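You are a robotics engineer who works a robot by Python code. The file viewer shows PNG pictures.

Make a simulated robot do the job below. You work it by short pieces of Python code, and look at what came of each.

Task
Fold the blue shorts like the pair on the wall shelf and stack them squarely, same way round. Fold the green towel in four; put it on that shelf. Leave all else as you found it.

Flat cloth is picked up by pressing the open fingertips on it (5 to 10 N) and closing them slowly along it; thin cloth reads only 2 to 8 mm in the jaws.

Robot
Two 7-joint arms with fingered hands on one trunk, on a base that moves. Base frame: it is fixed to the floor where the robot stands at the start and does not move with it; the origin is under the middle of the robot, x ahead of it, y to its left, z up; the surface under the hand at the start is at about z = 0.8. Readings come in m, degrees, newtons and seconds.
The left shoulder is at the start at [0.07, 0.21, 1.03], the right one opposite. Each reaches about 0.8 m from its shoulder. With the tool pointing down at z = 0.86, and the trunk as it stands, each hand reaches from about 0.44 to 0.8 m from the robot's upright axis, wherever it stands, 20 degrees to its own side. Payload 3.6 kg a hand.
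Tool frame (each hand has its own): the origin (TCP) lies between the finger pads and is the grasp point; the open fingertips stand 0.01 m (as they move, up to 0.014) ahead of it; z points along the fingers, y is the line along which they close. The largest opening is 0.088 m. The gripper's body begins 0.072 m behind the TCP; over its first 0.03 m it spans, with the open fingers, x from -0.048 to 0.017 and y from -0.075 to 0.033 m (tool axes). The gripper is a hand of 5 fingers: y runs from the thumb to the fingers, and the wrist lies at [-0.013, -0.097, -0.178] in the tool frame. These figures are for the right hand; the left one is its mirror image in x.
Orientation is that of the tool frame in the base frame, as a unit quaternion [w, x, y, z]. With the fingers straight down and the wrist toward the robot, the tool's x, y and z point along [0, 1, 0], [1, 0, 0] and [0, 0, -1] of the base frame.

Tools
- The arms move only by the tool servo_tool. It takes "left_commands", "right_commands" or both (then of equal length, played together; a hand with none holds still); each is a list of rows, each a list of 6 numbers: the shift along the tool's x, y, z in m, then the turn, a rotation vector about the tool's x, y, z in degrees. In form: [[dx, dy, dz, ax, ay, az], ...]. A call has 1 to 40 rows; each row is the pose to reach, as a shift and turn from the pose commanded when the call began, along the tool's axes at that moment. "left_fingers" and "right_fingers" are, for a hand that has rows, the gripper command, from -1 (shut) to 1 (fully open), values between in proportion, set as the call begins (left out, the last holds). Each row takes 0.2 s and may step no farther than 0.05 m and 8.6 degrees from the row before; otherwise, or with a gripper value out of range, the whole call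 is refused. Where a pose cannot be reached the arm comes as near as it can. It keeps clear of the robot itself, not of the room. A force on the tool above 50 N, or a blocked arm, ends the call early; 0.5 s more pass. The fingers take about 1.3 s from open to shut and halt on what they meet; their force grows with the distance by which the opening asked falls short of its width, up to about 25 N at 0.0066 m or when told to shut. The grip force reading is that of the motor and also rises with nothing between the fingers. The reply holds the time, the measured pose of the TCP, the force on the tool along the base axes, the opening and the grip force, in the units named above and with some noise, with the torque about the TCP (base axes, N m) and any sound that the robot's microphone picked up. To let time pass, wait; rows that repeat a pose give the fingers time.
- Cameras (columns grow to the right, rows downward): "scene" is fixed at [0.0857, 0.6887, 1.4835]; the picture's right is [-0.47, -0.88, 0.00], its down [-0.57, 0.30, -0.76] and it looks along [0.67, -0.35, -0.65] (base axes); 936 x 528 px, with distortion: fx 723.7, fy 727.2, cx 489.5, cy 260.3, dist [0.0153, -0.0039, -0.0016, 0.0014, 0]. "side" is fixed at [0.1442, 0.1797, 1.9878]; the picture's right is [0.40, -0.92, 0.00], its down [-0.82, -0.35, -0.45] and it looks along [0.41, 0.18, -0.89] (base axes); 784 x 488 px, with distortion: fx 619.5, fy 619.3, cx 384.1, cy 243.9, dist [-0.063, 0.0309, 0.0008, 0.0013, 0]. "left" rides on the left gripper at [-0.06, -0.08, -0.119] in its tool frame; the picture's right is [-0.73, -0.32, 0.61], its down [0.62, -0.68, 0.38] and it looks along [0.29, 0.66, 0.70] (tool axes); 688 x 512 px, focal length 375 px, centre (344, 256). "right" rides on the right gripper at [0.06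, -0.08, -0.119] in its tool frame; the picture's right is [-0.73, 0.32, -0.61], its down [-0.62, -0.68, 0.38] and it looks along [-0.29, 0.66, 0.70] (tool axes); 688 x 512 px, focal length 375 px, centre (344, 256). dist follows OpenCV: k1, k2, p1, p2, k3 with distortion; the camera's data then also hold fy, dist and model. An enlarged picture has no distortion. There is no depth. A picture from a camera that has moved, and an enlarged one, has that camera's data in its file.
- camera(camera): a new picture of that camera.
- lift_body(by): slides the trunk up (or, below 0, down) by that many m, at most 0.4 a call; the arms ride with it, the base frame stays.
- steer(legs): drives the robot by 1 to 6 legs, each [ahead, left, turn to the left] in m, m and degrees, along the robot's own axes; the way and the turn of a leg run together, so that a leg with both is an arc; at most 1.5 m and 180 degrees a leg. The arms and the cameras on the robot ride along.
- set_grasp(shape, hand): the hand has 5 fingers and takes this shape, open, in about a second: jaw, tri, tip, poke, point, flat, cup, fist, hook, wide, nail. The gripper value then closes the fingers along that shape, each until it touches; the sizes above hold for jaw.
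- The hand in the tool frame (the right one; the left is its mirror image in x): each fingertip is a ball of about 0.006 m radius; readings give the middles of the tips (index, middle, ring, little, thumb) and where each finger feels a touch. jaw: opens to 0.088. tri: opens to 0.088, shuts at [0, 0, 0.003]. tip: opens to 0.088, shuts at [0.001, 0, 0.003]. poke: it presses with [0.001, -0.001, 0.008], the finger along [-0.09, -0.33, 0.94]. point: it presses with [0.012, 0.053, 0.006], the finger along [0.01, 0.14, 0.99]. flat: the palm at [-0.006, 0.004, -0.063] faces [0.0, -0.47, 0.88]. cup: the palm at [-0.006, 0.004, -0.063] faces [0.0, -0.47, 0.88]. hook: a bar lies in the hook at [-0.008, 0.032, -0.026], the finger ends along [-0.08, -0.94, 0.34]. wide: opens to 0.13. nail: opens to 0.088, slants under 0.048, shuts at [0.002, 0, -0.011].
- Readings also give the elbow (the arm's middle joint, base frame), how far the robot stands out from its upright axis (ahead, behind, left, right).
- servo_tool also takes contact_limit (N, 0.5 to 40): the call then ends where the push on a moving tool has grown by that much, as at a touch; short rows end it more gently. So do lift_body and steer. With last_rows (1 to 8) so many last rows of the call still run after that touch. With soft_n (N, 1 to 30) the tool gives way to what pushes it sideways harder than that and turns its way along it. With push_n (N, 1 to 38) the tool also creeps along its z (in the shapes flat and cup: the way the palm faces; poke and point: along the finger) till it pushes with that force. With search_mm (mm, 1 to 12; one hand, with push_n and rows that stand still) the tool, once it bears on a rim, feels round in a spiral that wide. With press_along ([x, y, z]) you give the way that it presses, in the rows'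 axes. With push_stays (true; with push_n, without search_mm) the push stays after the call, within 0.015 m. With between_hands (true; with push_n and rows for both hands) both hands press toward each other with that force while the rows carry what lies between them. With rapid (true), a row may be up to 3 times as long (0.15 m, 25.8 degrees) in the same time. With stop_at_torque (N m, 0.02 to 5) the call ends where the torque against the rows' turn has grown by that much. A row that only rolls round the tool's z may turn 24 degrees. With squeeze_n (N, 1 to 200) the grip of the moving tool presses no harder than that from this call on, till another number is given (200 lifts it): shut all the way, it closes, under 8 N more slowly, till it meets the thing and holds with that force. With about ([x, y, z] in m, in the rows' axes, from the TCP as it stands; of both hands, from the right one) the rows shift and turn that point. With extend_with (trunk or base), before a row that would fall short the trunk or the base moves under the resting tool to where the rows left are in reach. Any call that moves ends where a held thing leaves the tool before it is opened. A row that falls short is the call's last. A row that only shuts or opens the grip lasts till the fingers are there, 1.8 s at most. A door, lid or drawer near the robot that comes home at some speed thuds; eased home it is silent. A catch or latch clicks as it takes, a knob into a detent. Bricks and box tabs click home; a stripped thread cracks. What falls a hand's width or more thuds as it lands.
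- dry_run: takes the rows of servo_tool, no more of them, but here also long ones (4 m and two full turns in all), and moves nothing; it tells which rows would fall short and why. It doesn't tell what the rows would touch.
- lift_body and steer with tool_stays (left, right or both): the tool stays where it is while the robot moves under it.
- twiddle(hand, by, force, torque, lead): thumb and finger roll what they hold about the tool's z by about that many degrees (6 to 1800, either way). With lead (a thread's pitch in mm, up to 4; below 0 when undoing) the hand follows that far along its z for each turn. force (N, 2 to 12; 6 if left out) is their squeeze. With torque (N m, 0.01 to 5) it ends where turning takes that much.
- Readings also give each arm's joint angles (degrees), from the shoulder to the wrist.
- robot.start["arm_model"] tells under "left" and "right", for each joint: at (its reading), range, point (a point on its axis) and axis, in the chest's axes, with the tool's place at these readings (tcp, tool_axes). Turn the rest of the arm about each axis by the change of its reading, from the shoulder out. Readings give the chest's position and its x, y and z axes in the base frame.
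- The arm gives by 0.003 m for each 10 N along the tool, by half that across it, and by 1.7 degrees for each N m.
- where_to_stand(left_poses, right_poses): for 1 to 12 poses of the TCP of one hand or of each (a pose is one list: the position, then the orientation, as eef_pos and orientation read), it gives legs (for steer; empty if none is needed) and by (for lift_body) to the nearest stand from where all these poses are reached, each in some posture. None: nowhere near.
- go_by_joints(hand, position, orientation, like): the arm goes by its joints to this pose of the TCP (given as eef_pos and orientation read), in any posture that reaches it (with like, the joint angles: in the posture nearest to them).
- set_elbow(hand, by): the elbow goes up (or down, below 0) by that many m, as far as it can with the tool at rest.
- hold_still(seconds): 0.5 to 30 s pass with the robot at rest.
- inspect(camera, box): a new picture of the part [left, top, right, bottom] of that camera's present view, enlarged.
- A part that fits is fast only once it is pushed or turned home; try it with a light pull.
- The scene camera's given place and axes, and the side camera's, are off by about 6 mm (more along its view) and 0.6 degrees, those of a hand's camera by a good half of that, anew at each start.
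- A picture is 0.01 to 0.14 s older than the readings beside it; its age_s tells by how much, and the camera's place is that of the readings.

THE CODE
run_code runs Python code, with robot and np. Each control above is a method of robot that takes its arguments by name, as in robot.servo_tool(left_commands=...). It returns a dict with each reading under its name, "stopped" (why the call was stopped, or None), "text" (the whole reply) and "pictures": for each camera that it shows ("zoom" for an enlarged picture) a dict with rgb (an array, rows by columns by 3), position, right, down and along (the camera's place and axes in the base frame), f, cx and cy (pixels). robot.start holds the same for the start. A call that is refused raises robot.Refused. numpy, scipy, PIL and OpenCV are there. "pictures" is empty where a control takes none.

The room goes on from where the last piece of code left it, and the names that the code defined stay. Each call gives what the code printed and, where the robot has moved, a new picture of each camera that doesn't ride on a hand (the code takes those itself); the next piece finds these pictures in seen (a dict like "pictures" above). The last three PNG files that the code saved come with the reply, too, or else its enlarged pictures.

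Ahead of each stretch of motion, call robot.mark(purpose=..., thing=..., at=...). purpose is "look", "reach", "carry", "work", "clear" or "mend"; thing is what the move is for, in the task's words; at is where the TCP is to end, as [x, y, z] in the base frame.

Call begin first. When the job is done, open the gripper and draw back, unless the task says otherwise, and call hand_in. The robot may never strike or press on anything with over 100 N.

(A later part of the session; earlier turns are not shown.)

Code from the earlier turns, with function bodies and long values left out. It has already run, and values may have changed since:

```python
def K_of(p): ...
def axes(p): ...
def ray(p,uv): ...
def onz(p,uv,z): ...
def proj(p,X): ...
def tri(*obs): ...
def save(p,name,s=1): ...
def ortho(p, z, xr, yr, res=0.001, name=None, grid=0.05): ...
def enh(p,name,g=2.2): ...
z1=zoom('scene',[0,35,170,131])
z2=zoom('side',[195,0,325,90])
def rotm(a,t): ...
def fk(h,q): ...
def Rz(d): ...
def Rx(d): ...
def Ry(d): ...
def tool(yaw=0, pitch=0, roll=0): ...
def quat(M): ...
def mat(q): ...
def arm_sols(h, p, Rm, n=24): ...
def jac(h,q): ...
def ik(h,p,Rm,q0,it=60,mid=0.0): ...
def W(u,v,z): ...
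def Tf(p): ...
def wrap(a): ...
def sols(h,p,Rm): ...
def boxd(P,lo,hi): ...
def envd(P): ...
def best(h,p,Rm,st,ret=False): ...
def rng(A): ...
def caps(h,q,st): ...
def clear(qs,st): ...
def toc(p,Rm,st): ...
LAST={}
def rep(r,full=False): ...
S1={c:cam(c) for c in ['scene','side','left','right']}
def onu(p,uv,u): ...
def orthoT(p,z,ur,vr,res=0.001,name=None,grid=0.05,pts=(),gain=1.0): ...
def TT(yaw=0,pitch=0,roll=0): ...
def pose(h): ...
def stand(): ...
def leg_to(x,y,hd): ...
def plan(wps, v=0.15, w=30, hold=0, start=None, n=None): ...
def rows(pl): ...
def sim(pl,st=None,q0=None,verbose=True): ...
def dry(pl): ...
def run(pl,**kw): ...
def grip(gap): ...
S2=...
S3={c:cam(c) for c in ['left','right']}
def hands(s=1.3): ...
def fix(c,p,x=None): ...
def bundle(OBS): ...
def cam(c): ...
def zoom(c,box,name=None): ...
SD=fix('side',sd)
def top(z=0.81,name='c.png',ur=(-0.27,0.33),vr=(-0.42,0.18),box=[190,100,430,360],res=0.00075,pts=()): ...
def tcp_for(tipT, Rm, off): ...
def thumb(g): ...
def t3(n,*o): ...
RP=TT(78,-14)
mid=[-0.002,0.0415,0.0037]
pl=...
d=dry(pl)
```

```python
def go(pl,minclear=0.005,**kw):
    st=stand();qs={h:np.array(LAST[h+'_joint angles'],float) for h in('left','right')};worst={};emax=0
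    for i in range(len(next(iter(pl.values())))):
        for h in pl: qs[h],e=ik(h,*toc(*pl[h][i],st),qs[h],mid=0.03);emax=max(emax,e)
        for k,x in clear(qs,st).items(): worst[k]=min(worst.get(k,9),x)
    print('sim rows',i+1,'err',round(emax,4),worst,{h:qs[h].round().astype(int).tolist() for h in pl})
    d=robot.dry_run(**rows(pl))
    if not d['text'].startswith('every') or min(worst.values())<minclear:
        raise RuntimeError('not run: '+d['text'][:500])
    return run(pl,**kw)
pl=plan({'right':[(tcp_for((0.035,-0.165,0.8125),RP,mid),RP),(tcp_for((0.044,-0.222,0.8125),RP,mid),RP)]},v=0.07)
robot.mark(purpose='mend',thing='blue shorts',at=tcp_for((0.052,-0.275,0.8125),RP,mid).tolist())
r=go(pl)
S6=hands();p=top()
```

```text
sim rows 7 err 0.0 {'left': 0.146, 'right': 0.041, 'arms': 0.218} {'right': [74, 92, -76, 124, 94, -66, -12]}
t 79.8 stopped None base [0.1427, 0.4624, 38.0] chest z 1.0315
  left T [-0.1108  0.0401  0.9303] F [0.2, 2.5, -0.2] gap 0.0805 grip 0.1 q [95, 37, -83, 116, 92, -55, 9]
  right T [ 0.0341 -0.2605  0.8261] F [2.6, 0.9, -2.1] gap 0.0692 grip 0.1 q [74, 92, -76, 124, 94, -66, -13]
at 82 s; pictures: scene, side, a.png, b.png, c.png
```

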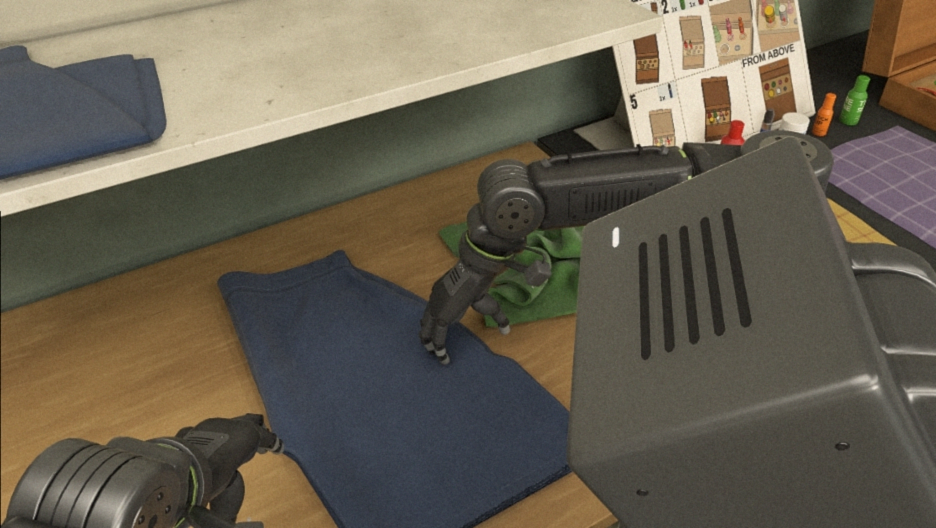

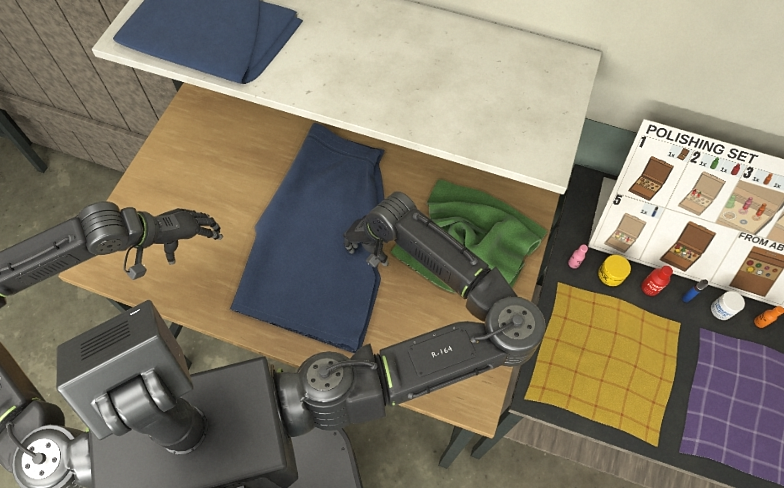

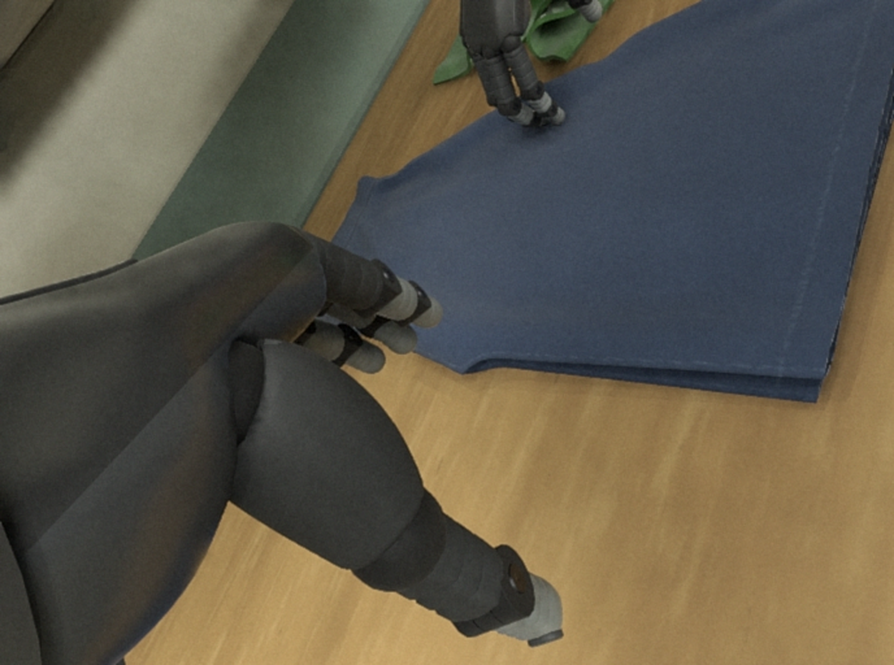

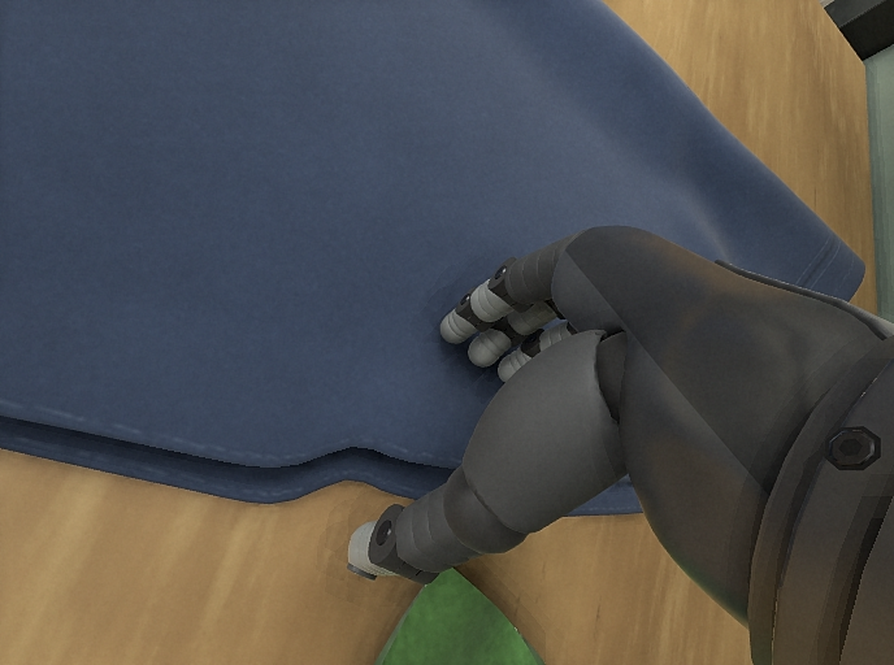

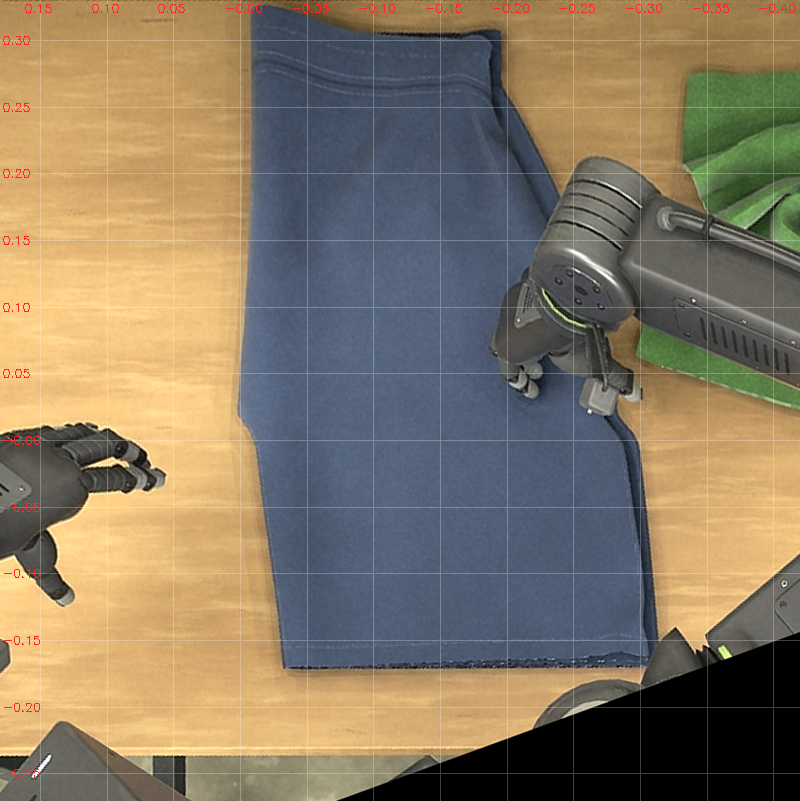

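```python
za=zoom('side',[100,0,320,100]);zs=zoom('scene',[0,30,200,190])
orthoT(za,1.15,(0.08,0.42),(-0.08,0.34),0.0005,'a.png',gain=1.2,grid=0.02)
orthoT(zs,1.15,(0.08,0.42),(-0.08,0.34),0.0005,'b.png',gain=1.4,grid=0.02)
zq=zoom('scene',[70,100,180,162]);enh(zq,'c.png',2.2)
Z1=fix('scene',z1);Z2=fix('side',z2)
for z in (1.15,1.16,1.17):print(z,'waist corner',Tf(onz(Z1,(148,72),z)),'band',Tf(onz(Z1,(175,142),z)),'cross',Tf(onz(Z1,(298,182),z)),'side cross',Tf(onz(Z2,(390,10),z)))
print('wall',onu(Z1,(200,28),0.41))
```

```text
1.15 waist corner [0.3951 0.089  1.15  ] band [0.3566 0.0875 1.15  ] cross [0.3249 0.069  1.15  ] side cross [0.3268 0.0712 1.15  ]
1.16 waist corner [0.3678 0.0875 1.16  ] band [0.3304 0.086  1.16  ] cross [0.2997 0.0681 1.16  ] side cross [0.3172 0.0648 1.16  ]
1.17 waist corner [0.3404 0.086  1.17  ] band [0.3042 0.0846 1.17  ] cross [0.2745 0.0672 1.17  ] side cross [0.3075 0.0583 1.17  ]
wall [0.41   0.0778 1.1511]
at 84 s; pictures: a.png, b.png, c.png
```

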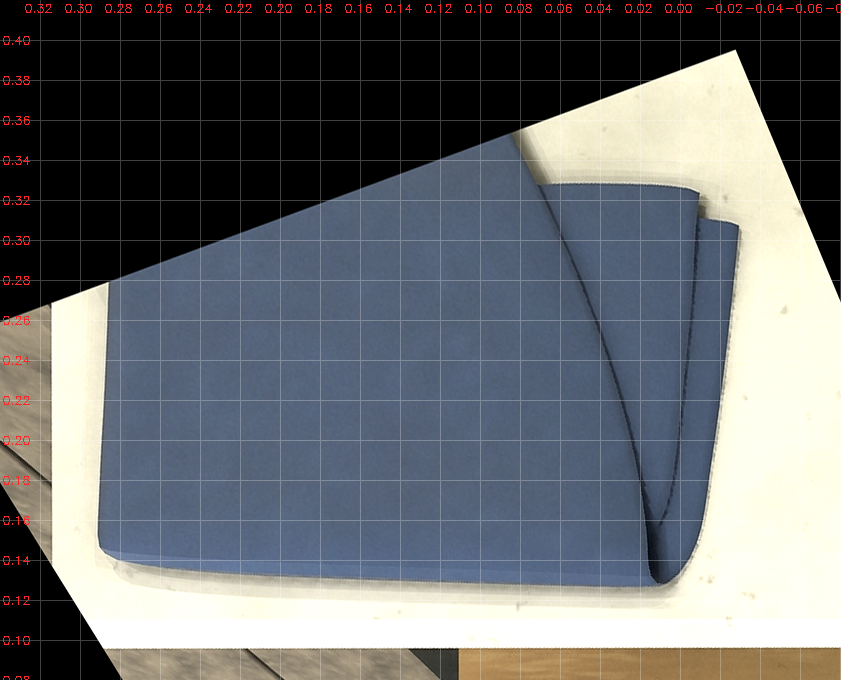

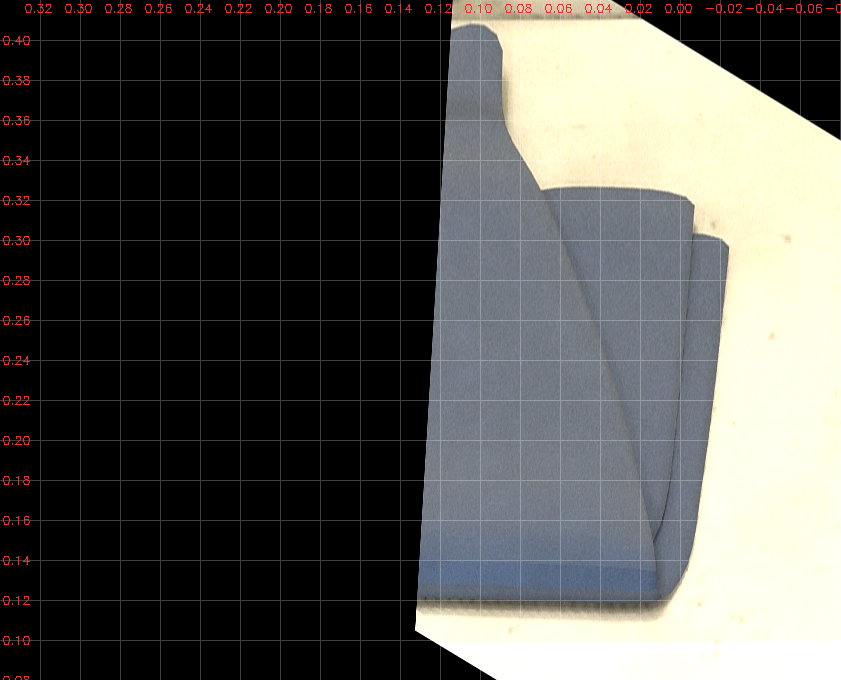

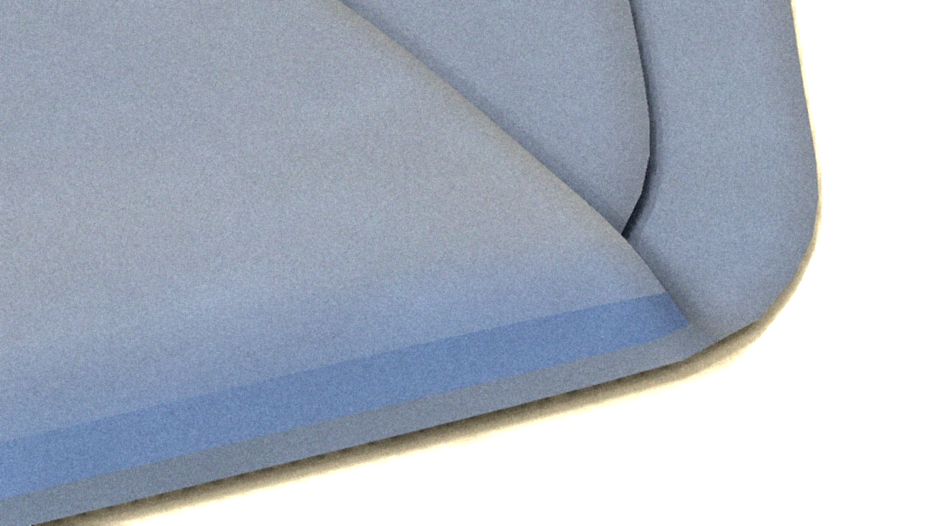

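```python
L2f=fix('left',S2['left']);L3f=fix('left',S3['left'])
Rb=Rz(37.9)
for z in (0.1,0.15,0.2,0.25):
    print(z,'left cam',[(Rb.T@(onz(L2f,np.array(uv)/1.3,z)-[0.1243,0.7193,0]))[:2].round(3).tolist() for uv in ((700,310),(745,210),(775,170),(815,148),(790,410),(893,462))])
    print('   side',[(Rb.T@(onz(SD,uv,z)-[0.1243,0.7193,0]))[:2].round(3).tolist() for uv in ((160,399),(230,383),(262,398),(276,425),(286,485))])
print('legs',onz(SD,(187,368),0),onz(SD,(445,465),0),onz(fix('right',S1['right']),(127/1.3,556/1.3),0))
for bx,by in ((0.10,0.66),(0.13,0.66),(0.10,0.74),(0.16,0.64)):
  for tz0,tz1 in ((1.03,1.33),(1.10,1.38)):
    o=[]
    for tz,u,vl,vr,z,pit in ((tz0,0.032,-0.04,-0.24,0.815,0),(tz0,-0.02,-0.04,-0.24,1.10,30),(tz1,0.36,0.245,0.045,1.42,50),(tz1,0.165,0.25,0.05,1.19,45)):
        st=(bx,by,3,tz);o.append((round(best('left',W(u,vl,z),TT(0,pit),st),2),round(best('right',W(u,vr,z),TT(0,pit),st),2)))
    print(bx,by,tz0,tz1,[(float(a),float(b)) for a,b in o])
```

```text
0.1 left cam [[0.053, -0.275], [-0.164, -0.282], [-0.255, -0.265], [-0.305, -0.218], [0.177, -0.081], [0.199, 0.05]]
   side [[0.266, 0.108], [0.262, -0.11], [0.192, -0.198], [0.101, -0.225], [-0.074, -0.221]]
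0.15 left cam [[0.071, -0.255], [-0.134, -0.262], [-0.22, -0.246], [-0.267, -0.201], [0.189, -0.072], [0.209, 0.053]]
   side [[0.251, 0.093], [0.247, -0.118], [0.178, -0.204], [0.09, -0.23], [-0.08, -0.227]]
0.2 left cam [[0.089, -0.235], [-0.104, -0.241], [-0.185, -0.226], [-0.229, -0.184], [0.2, -0.063], [0.219, 0.055]]
   side [[0.236, 0.079], [0.232, -0.127], [0.165, -0.211], [0.079, -0.236], [-0.087, -0.232]]
0.25 left cam [[0.108, -0.214], [-0.073, -0.221], [-0.149, -0.207], [-0.191, -0.167], [0.212, -0.053], [0.23, 0.057]]
   side [[0.22, 0.064], [0.217, -0.136], [0.152, -0.217], [0.068, -0.242], [-0.093, -0.238]]
legs [0.3988 0.9817 0.    ] [0.4502 0.0932 0.    ] [0.3918 0.9871 0.    ]
0.1 0.66 1.03 1.33 [(1.48, 1.72), (1.0, 0.94), (-1.0, -1.0), (2.37, 1.21)]
0.1 0.66 1.1 1.38 [(1.42, 1.99), (1.2, 0.45), (-1.0, -1.0), (2.75, 1.4)]
0.13 0.66 1.03 1.33 [(1.45, 1.6), (0.81, 0.59), (0.88, -1.0), (2.18, 1.07)]
0.13 0.66 1.1 1.38 [(1.31, 1.82), (1.03, 0.06), (1.15, -1.0), (2.5, 1.24)]
0.1 0.74 1.03 1.33 [(1.09, 1.81), (1.01, 1.22), (-1.0, -1.0), (1.94, 1.57)]
0.1 0.74 1.1 1.38 [(1.06, 2.21), (0.88, 0.75), (-1.0, -1.0), (2.36, 1.72)]
0.16 0.64 1.03 1.33 [(1.4, 1.12), (0.68, 0.24), (1.55, -1.0), (1.87, 0.84)]
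0.16 0.64 1.1 1.38 [(1.2, 1.36), (0.71, -1.0), (1.74, -1.0), (2.1, 0.98)]
at 84 s; pictures: none, as the robot has not moved
```

```python
ST1=(0.09,0.57,3.2);stn=stand()
def carry_back(p,Rm,new,old):  # pose now that becomes (p,Rm) after the base goes from old to new
    M=Rz(old[2]-new[2]);return M@(np.array(p)-[new[0],new[1],0])+[old[0],old[1],0],M@Rm
a=carry_back(W(0.0,-0.04,0.88),TT(0,6),ST1,stn);b=carry_back(W(0.0,-0.24,0.88),TT(0,6),ST1,stn)
print(Tf(a[0]),Tf(b[0]))
pl=plan({'left':[(pose('left')[0]*0.7+a[0]*0.3,TT(-18,5)),a],'right':[(W(0.034,-0.24,0.865),TT(68,-6)),b]},v=0.15,w=38)
robot.mark(purpose='reach',thing='blue shorts',at=W(0.032,-0.24,0.82).tolist())
r=go(pl,left_fingers=grip(0.08),right_fingers=grip(0.08))
r=robot.steer(legs=[leg_to(*ST1)]);rep(r)
S6=hands();p=top()
```

```text
[-0.0706  0.1397  0.88  ] [ 0.0435 -0.0246  0.88  ]
sim rows 11 err 0.0 {'left': 0.094, 'right': 0.038, 'arms': 0.02} {'left': [103, 30, -102, 115, 55, -78, 91], 'right': [87, 51, -83, 122, 50, -80, 72]}
t 88.5 stopped None base [0.1427, 0.4624, 38.0] chest z 1.0327
  left T [-0.0715  0.1403  0.8806] F [-0.4, -1.2, -0.5] gap 0.0776 grip 0.1 q [106, 29, -105, 115, 56, -77, 93]
  right T [ 0.0446 -0.0248  0.8797] F [3.0, -0.6, -1.5] gap 0.0791 grip 0.1 q [91, 53, -88, 122, 51, -78, 74]
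t 90.7 stopped None base [0.0821, 0.5718, 3.2] chest z 1.0326
  left T [-0.0003 -0.0436  0.8803] F [0.0, -0.5, -0.1] gap 0.0776 grip 0.0 q [106, 29, -105, 115, 56, -77, 93]
  right T [ 0.     -0.2451  0.879 ] F [1.6, -1.6, -1.2] gap 0.0791 grip 0.1 q [91, 53, -88, 122, 51, -78, 74]
at 91 s; pictures: scene, side, a.png, b.png, c.png
```

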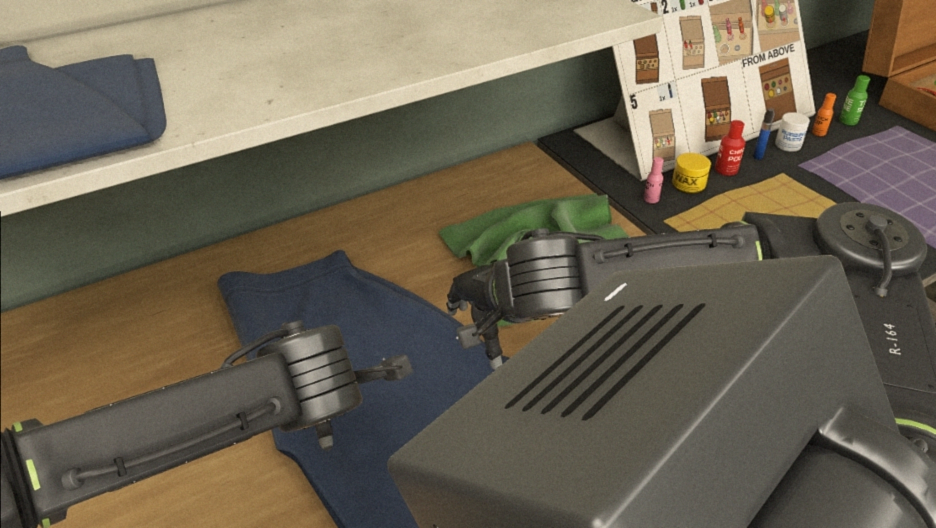

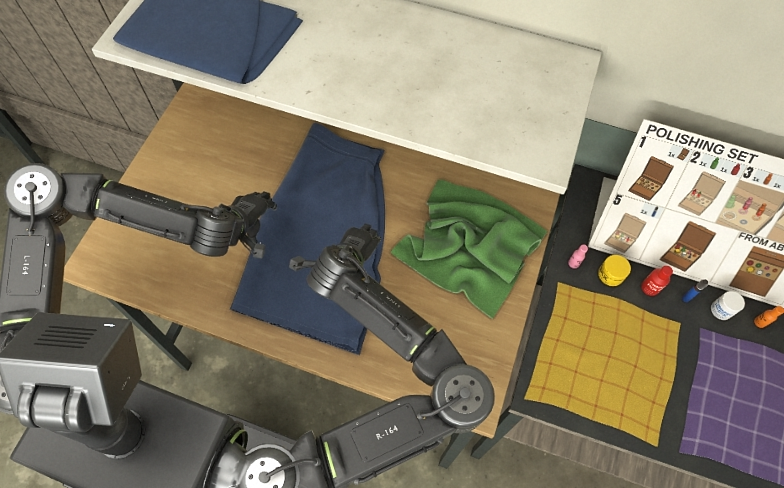

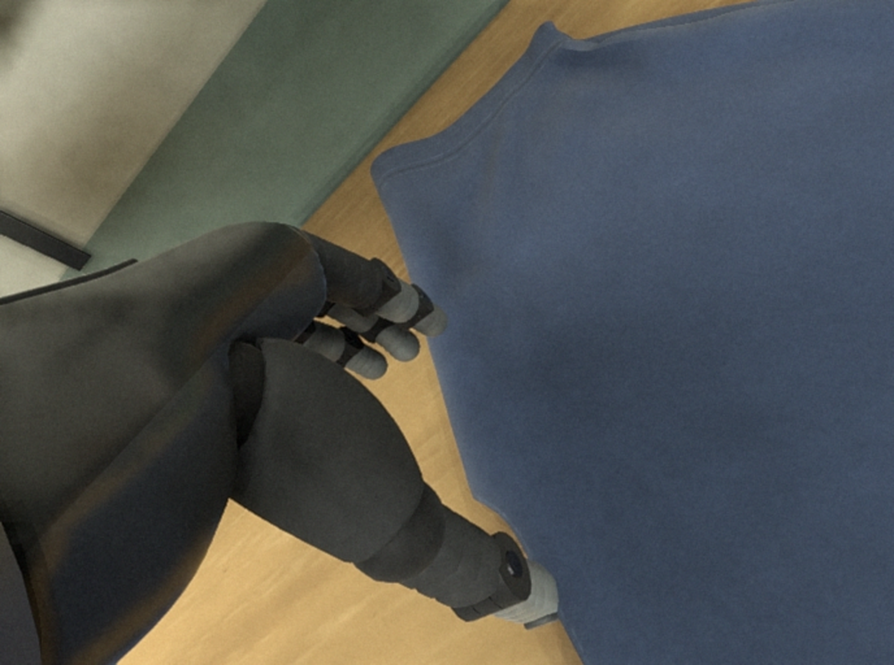

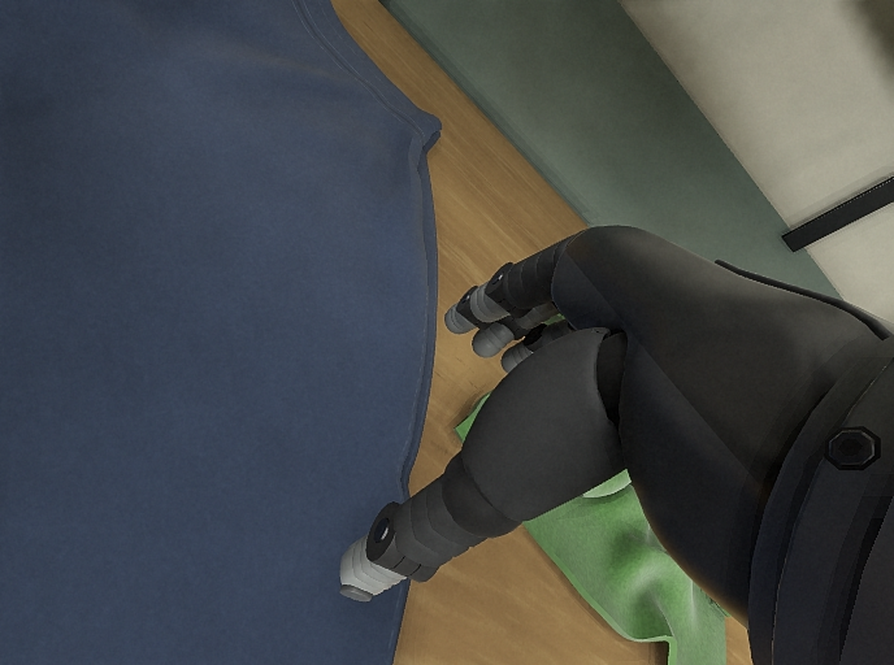

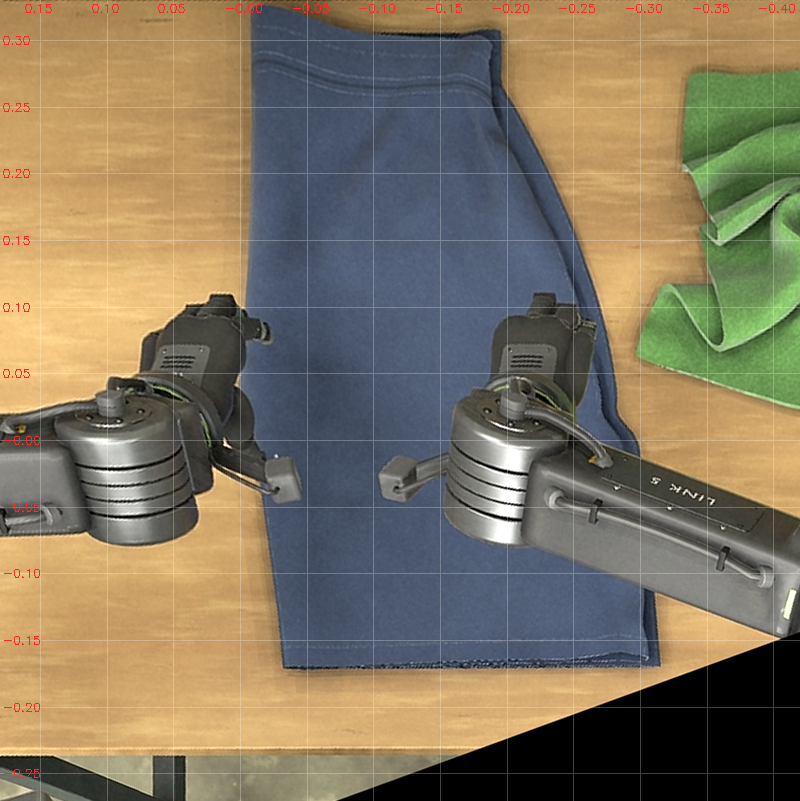

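```python
pl=plan({'left':[(W(0.028,-0.042,0.85),TT(0,1)),(W(0.032,-0.042,0.821),TT(0,0))],'right':[(W(0.028,-0.239,0.85),TT(0,1)),(W(0.032,-0.238,0.821),TT(0,0))]},v=0.09)
robot.mark(purpose='reach',thing='blue shorts',at=W(0.032,-0.238,0.814).tolist())
r=go(pl)
z6=[[0]*6]*6
r=robot.servo_tool(left_commands=z6,right_commands=z6,push_n=8);rep(r)
robot.mark(purpose='work',thing='blue shorts',at=W(0.032,-0.238,0.814).tolist())
z6=[[0]*6]*13
r=robot.servo_tool(left_commands=z6,right_commands=z6,push_n=8,left_fingers=-1,right_fingers=-1);rep(r)
S6=hands();p=top()
```

```text
sim rows 5 err 0.0 {'left': 0.036, 'right': 0.036, 'arms': 0.016} {'left': [101, 24, -110, 100, 59, -67, 87], 'right': [90, 46, -96, 108, 53, -69, 70]}
t 92.1 stopped None base [0.0821, 0.5717, 3.2] chest z 1.0334
  left T [ 0.0319 -0.0416  0.822 ] F [0.5, -0.8, 2.3] gap 0.0776 grip 0.0 q [102, 25, -111, 103, 58, -67, 89]
  right T [ 0.0312 -0.2375  0.8213] F [1.4, -2.4, -1.1] gap 0.0791 grip 0.0 q [93, 46, -100, 110, 54, -68, 74]
t 94.0 stopped None base [0.0821, 0.5717, 3.2] chest z 1.0332
  left T [ 0.031  -0.0417  0.8157] F [-0.3, -0.6, 2.4] gap 0.0783 grip 0.1 q [101, 25, -111, 103, 57, -67, 90]
  right T [ 0.0314 -0.2372  0.8125] F [0.6, -3.6, 9.2] gap 0.0786 grip 0.0 q [92, 46, -101, 110, 52, -67, 75]
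t 98.0 stopped None base [0.0821, 0.5717, 3.2] chest z 1.0332
  left T [ 0.0319 -0.0418  0.8144] F [1.4, -0.8, 7.5] gap 0.0077 grip 21.3 q [101, 25, -111, 103, 57, -67, 90]
  right T [ 0.0325 -0.237   0.8138] F [5.1, -0.6, 7.5] gap 0.0111 grip 0.0 q [92, 46, -100, 110, 52, -67, 74]
at 99 s; pictures: scene, side, a.png, b.png, c.png
```

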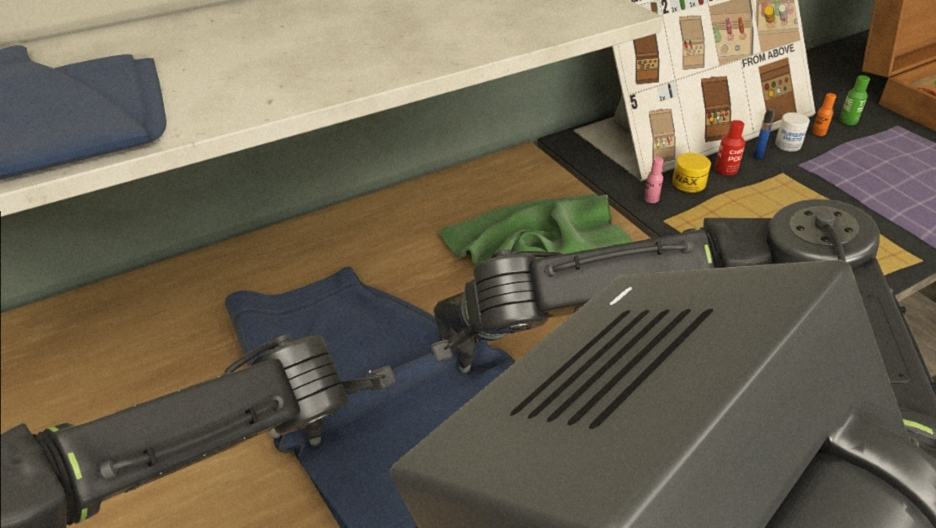

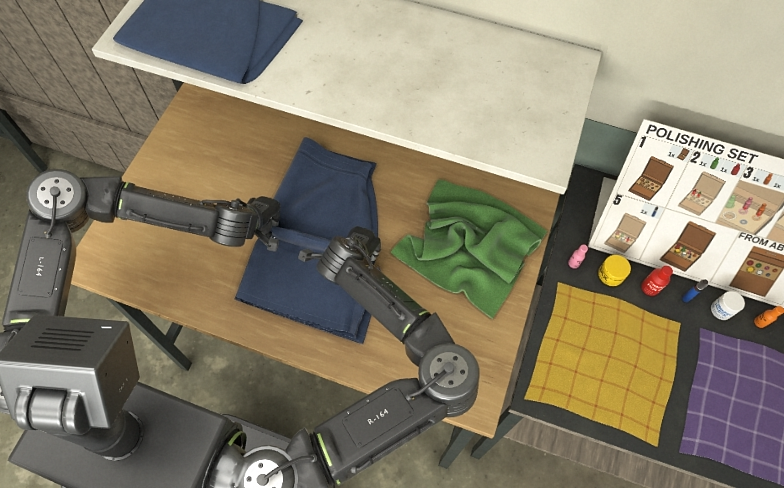

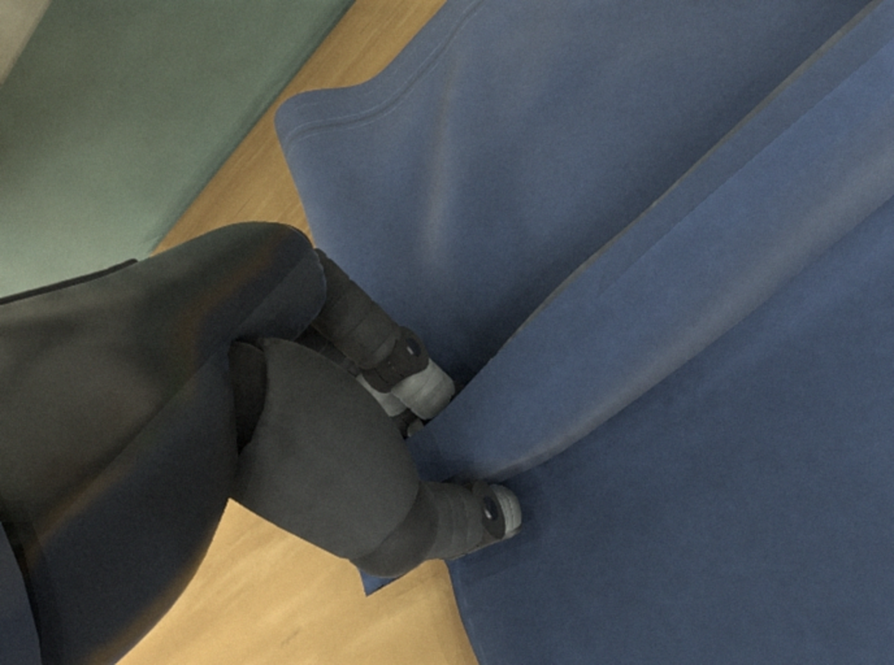

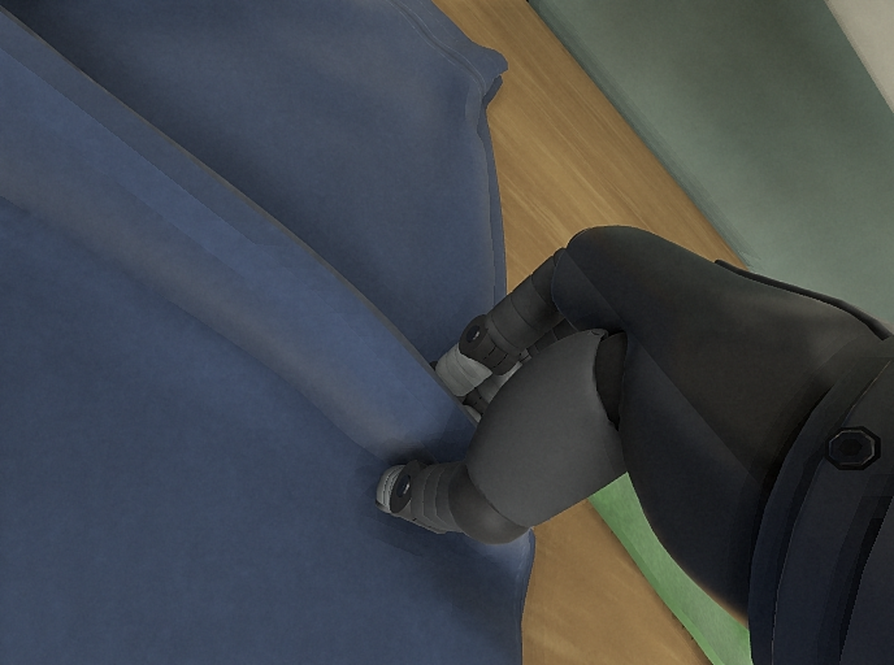

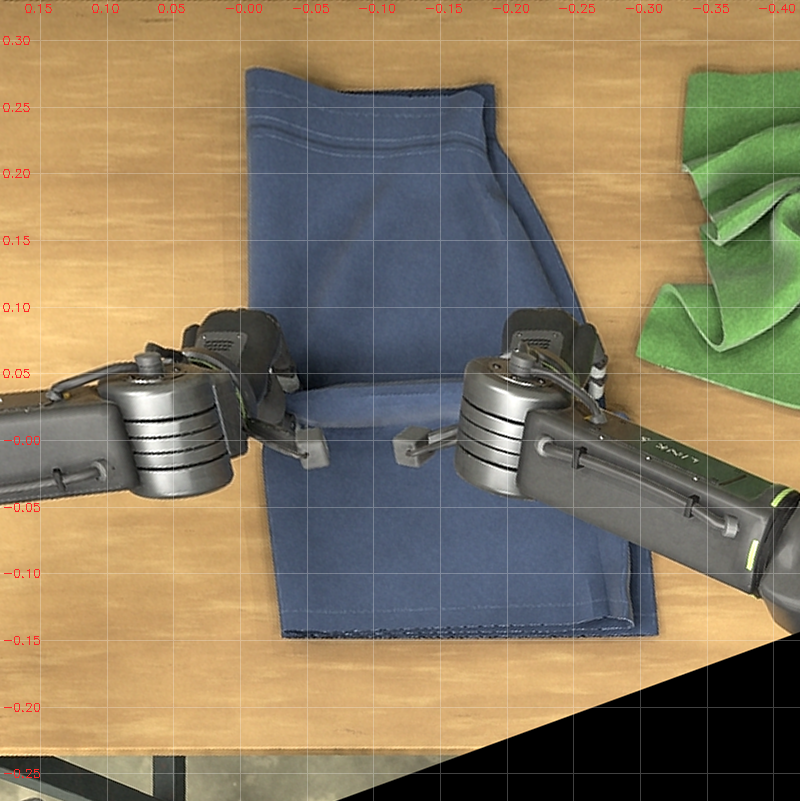

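```python
robot.mark(purpose='carry',thing='blue shorts',at=W(0.165,0.05,1.19).tolist())
pl=plan({'left':[(W(0.03,-0.042,0.86),TT(0,4)),(W(0.025,-0.042,0.92),TT(0,14))],'right':[(W(0.03,-0.237,0.86),TT(0,4)),(W(0.025,-0.237,0.92),TT(0,14))]},v=0.09)
r=go(pl)
S6=hands();p=top()
```

```text
sim rows 7 err 0.0 {'left': 0.038, 'right': 0.037, 'arms': 0.015} {'left': [113, 27, -109, 111, 53, -72, 95], 'right': [103, 50, -99, 119, 49, -71, 78]}
t 101.1 stopped None base [0.0821, 0.5717, 3.2] chest z 1.0329
  left T [ 0.0254 -0.0421  0.917 ] F [-0.5, -1.7, -0.9] gap 0.0 grip 25.1 q [118, 26, -114, 114, 55, -70, 99]
  right T [ 0.025  -0.2375  0.9152] F [1.3, -0.9, -2.8] gap 0.0 grip 24.9 q [100, 51, -95, 121, 48, -74, 77]
at 101 s; pictures: scene, side, a.png, b.png, c.png
```

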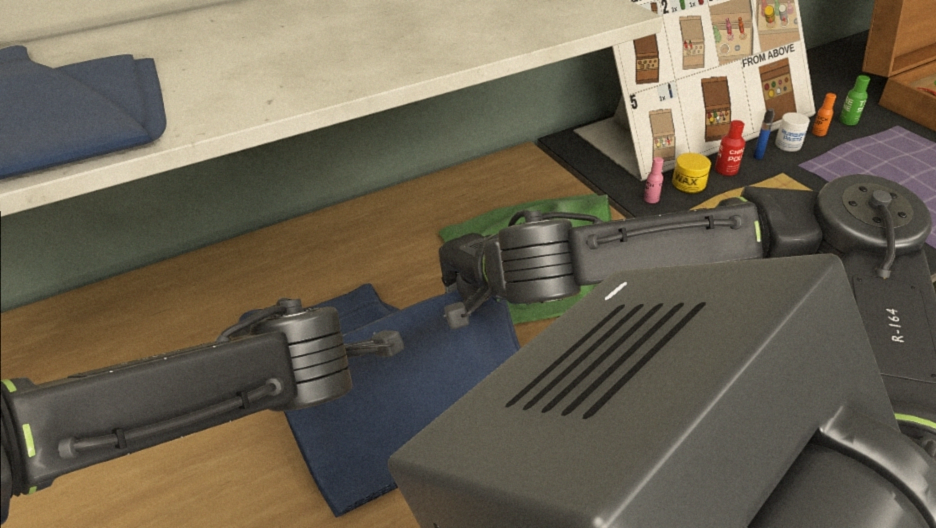

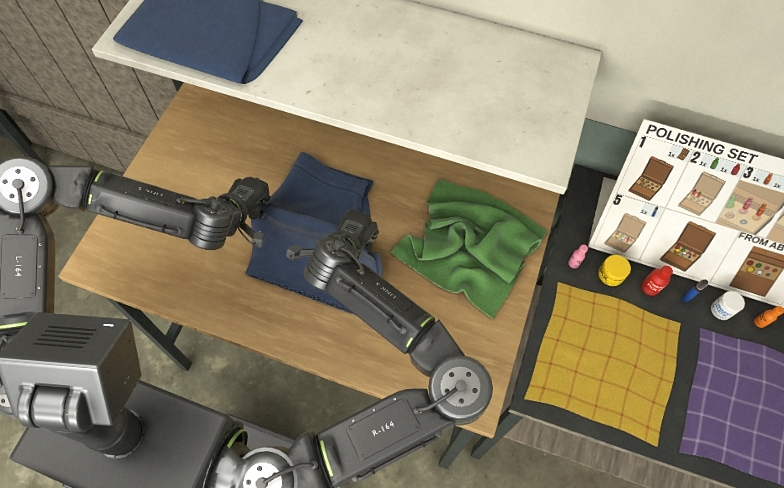

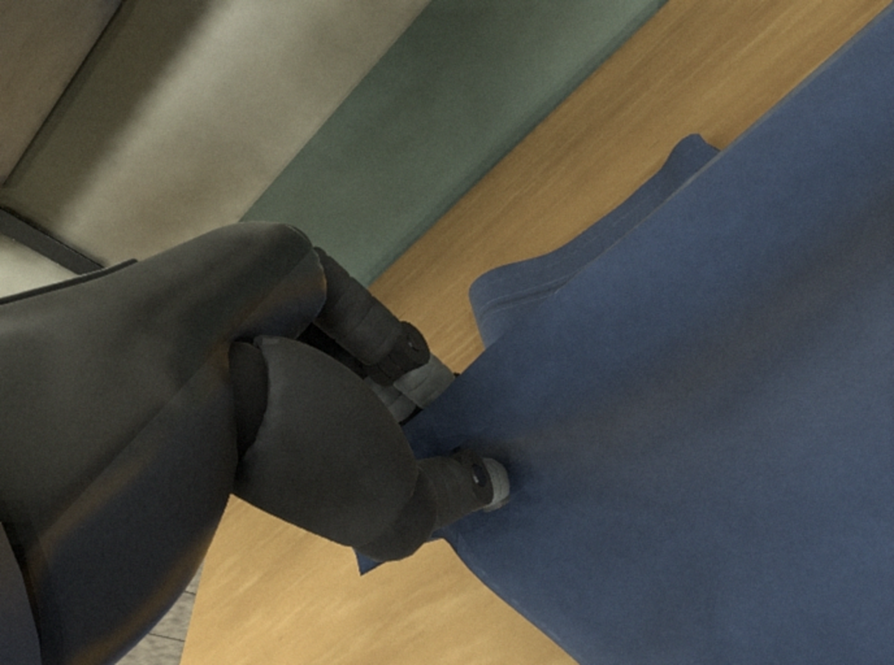

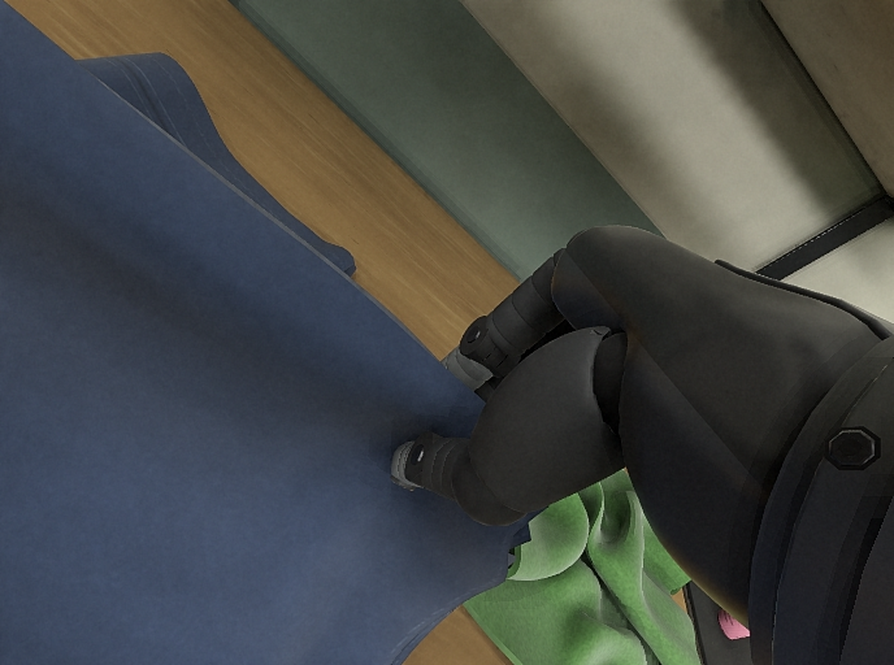

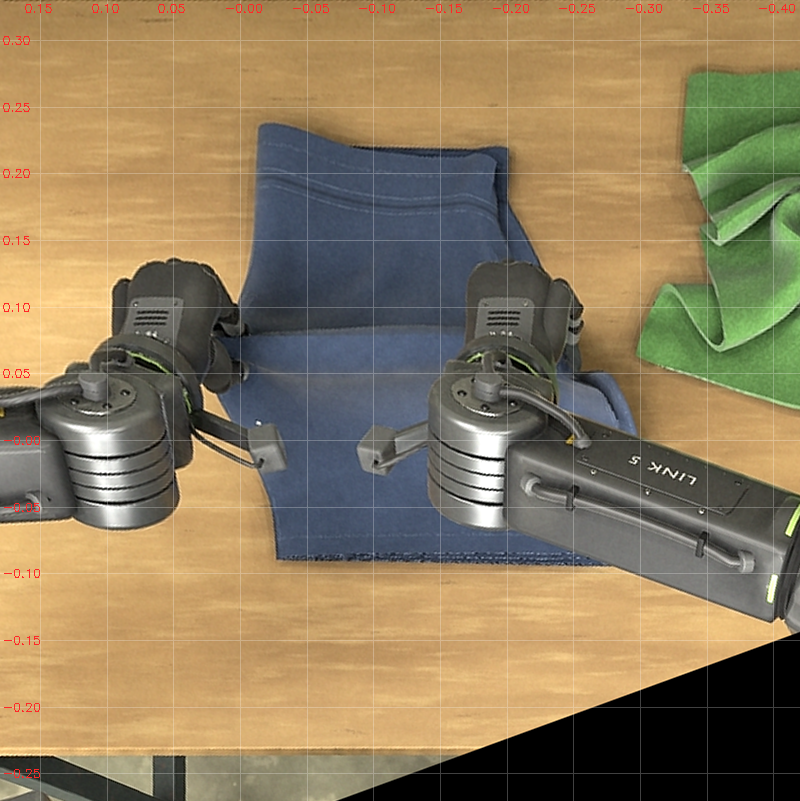

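```python
r=robot.lift_body(by=0.33);rep(r)
S6=hands()
```

```text
t 105.9 stopped None base [0.0821, 0.5717, 3.2] chest z 1.3619
  left T [ 0.0263 -0.0416  1.2458] F [-0.3, -1.0, -1.7] gap 0.0 grip 25.1 q [118, 26, -114, 114, 55, -70, 99]
  right T [ 0.0253 -0.2377  1.2444] F [1.5, -1.0, -2.5] gap 0.0 grip 24.8 q [101, 51, -96, 121, 48, -74, 78]
at 106 s; pictures: scene, side, a.png, b.png
```

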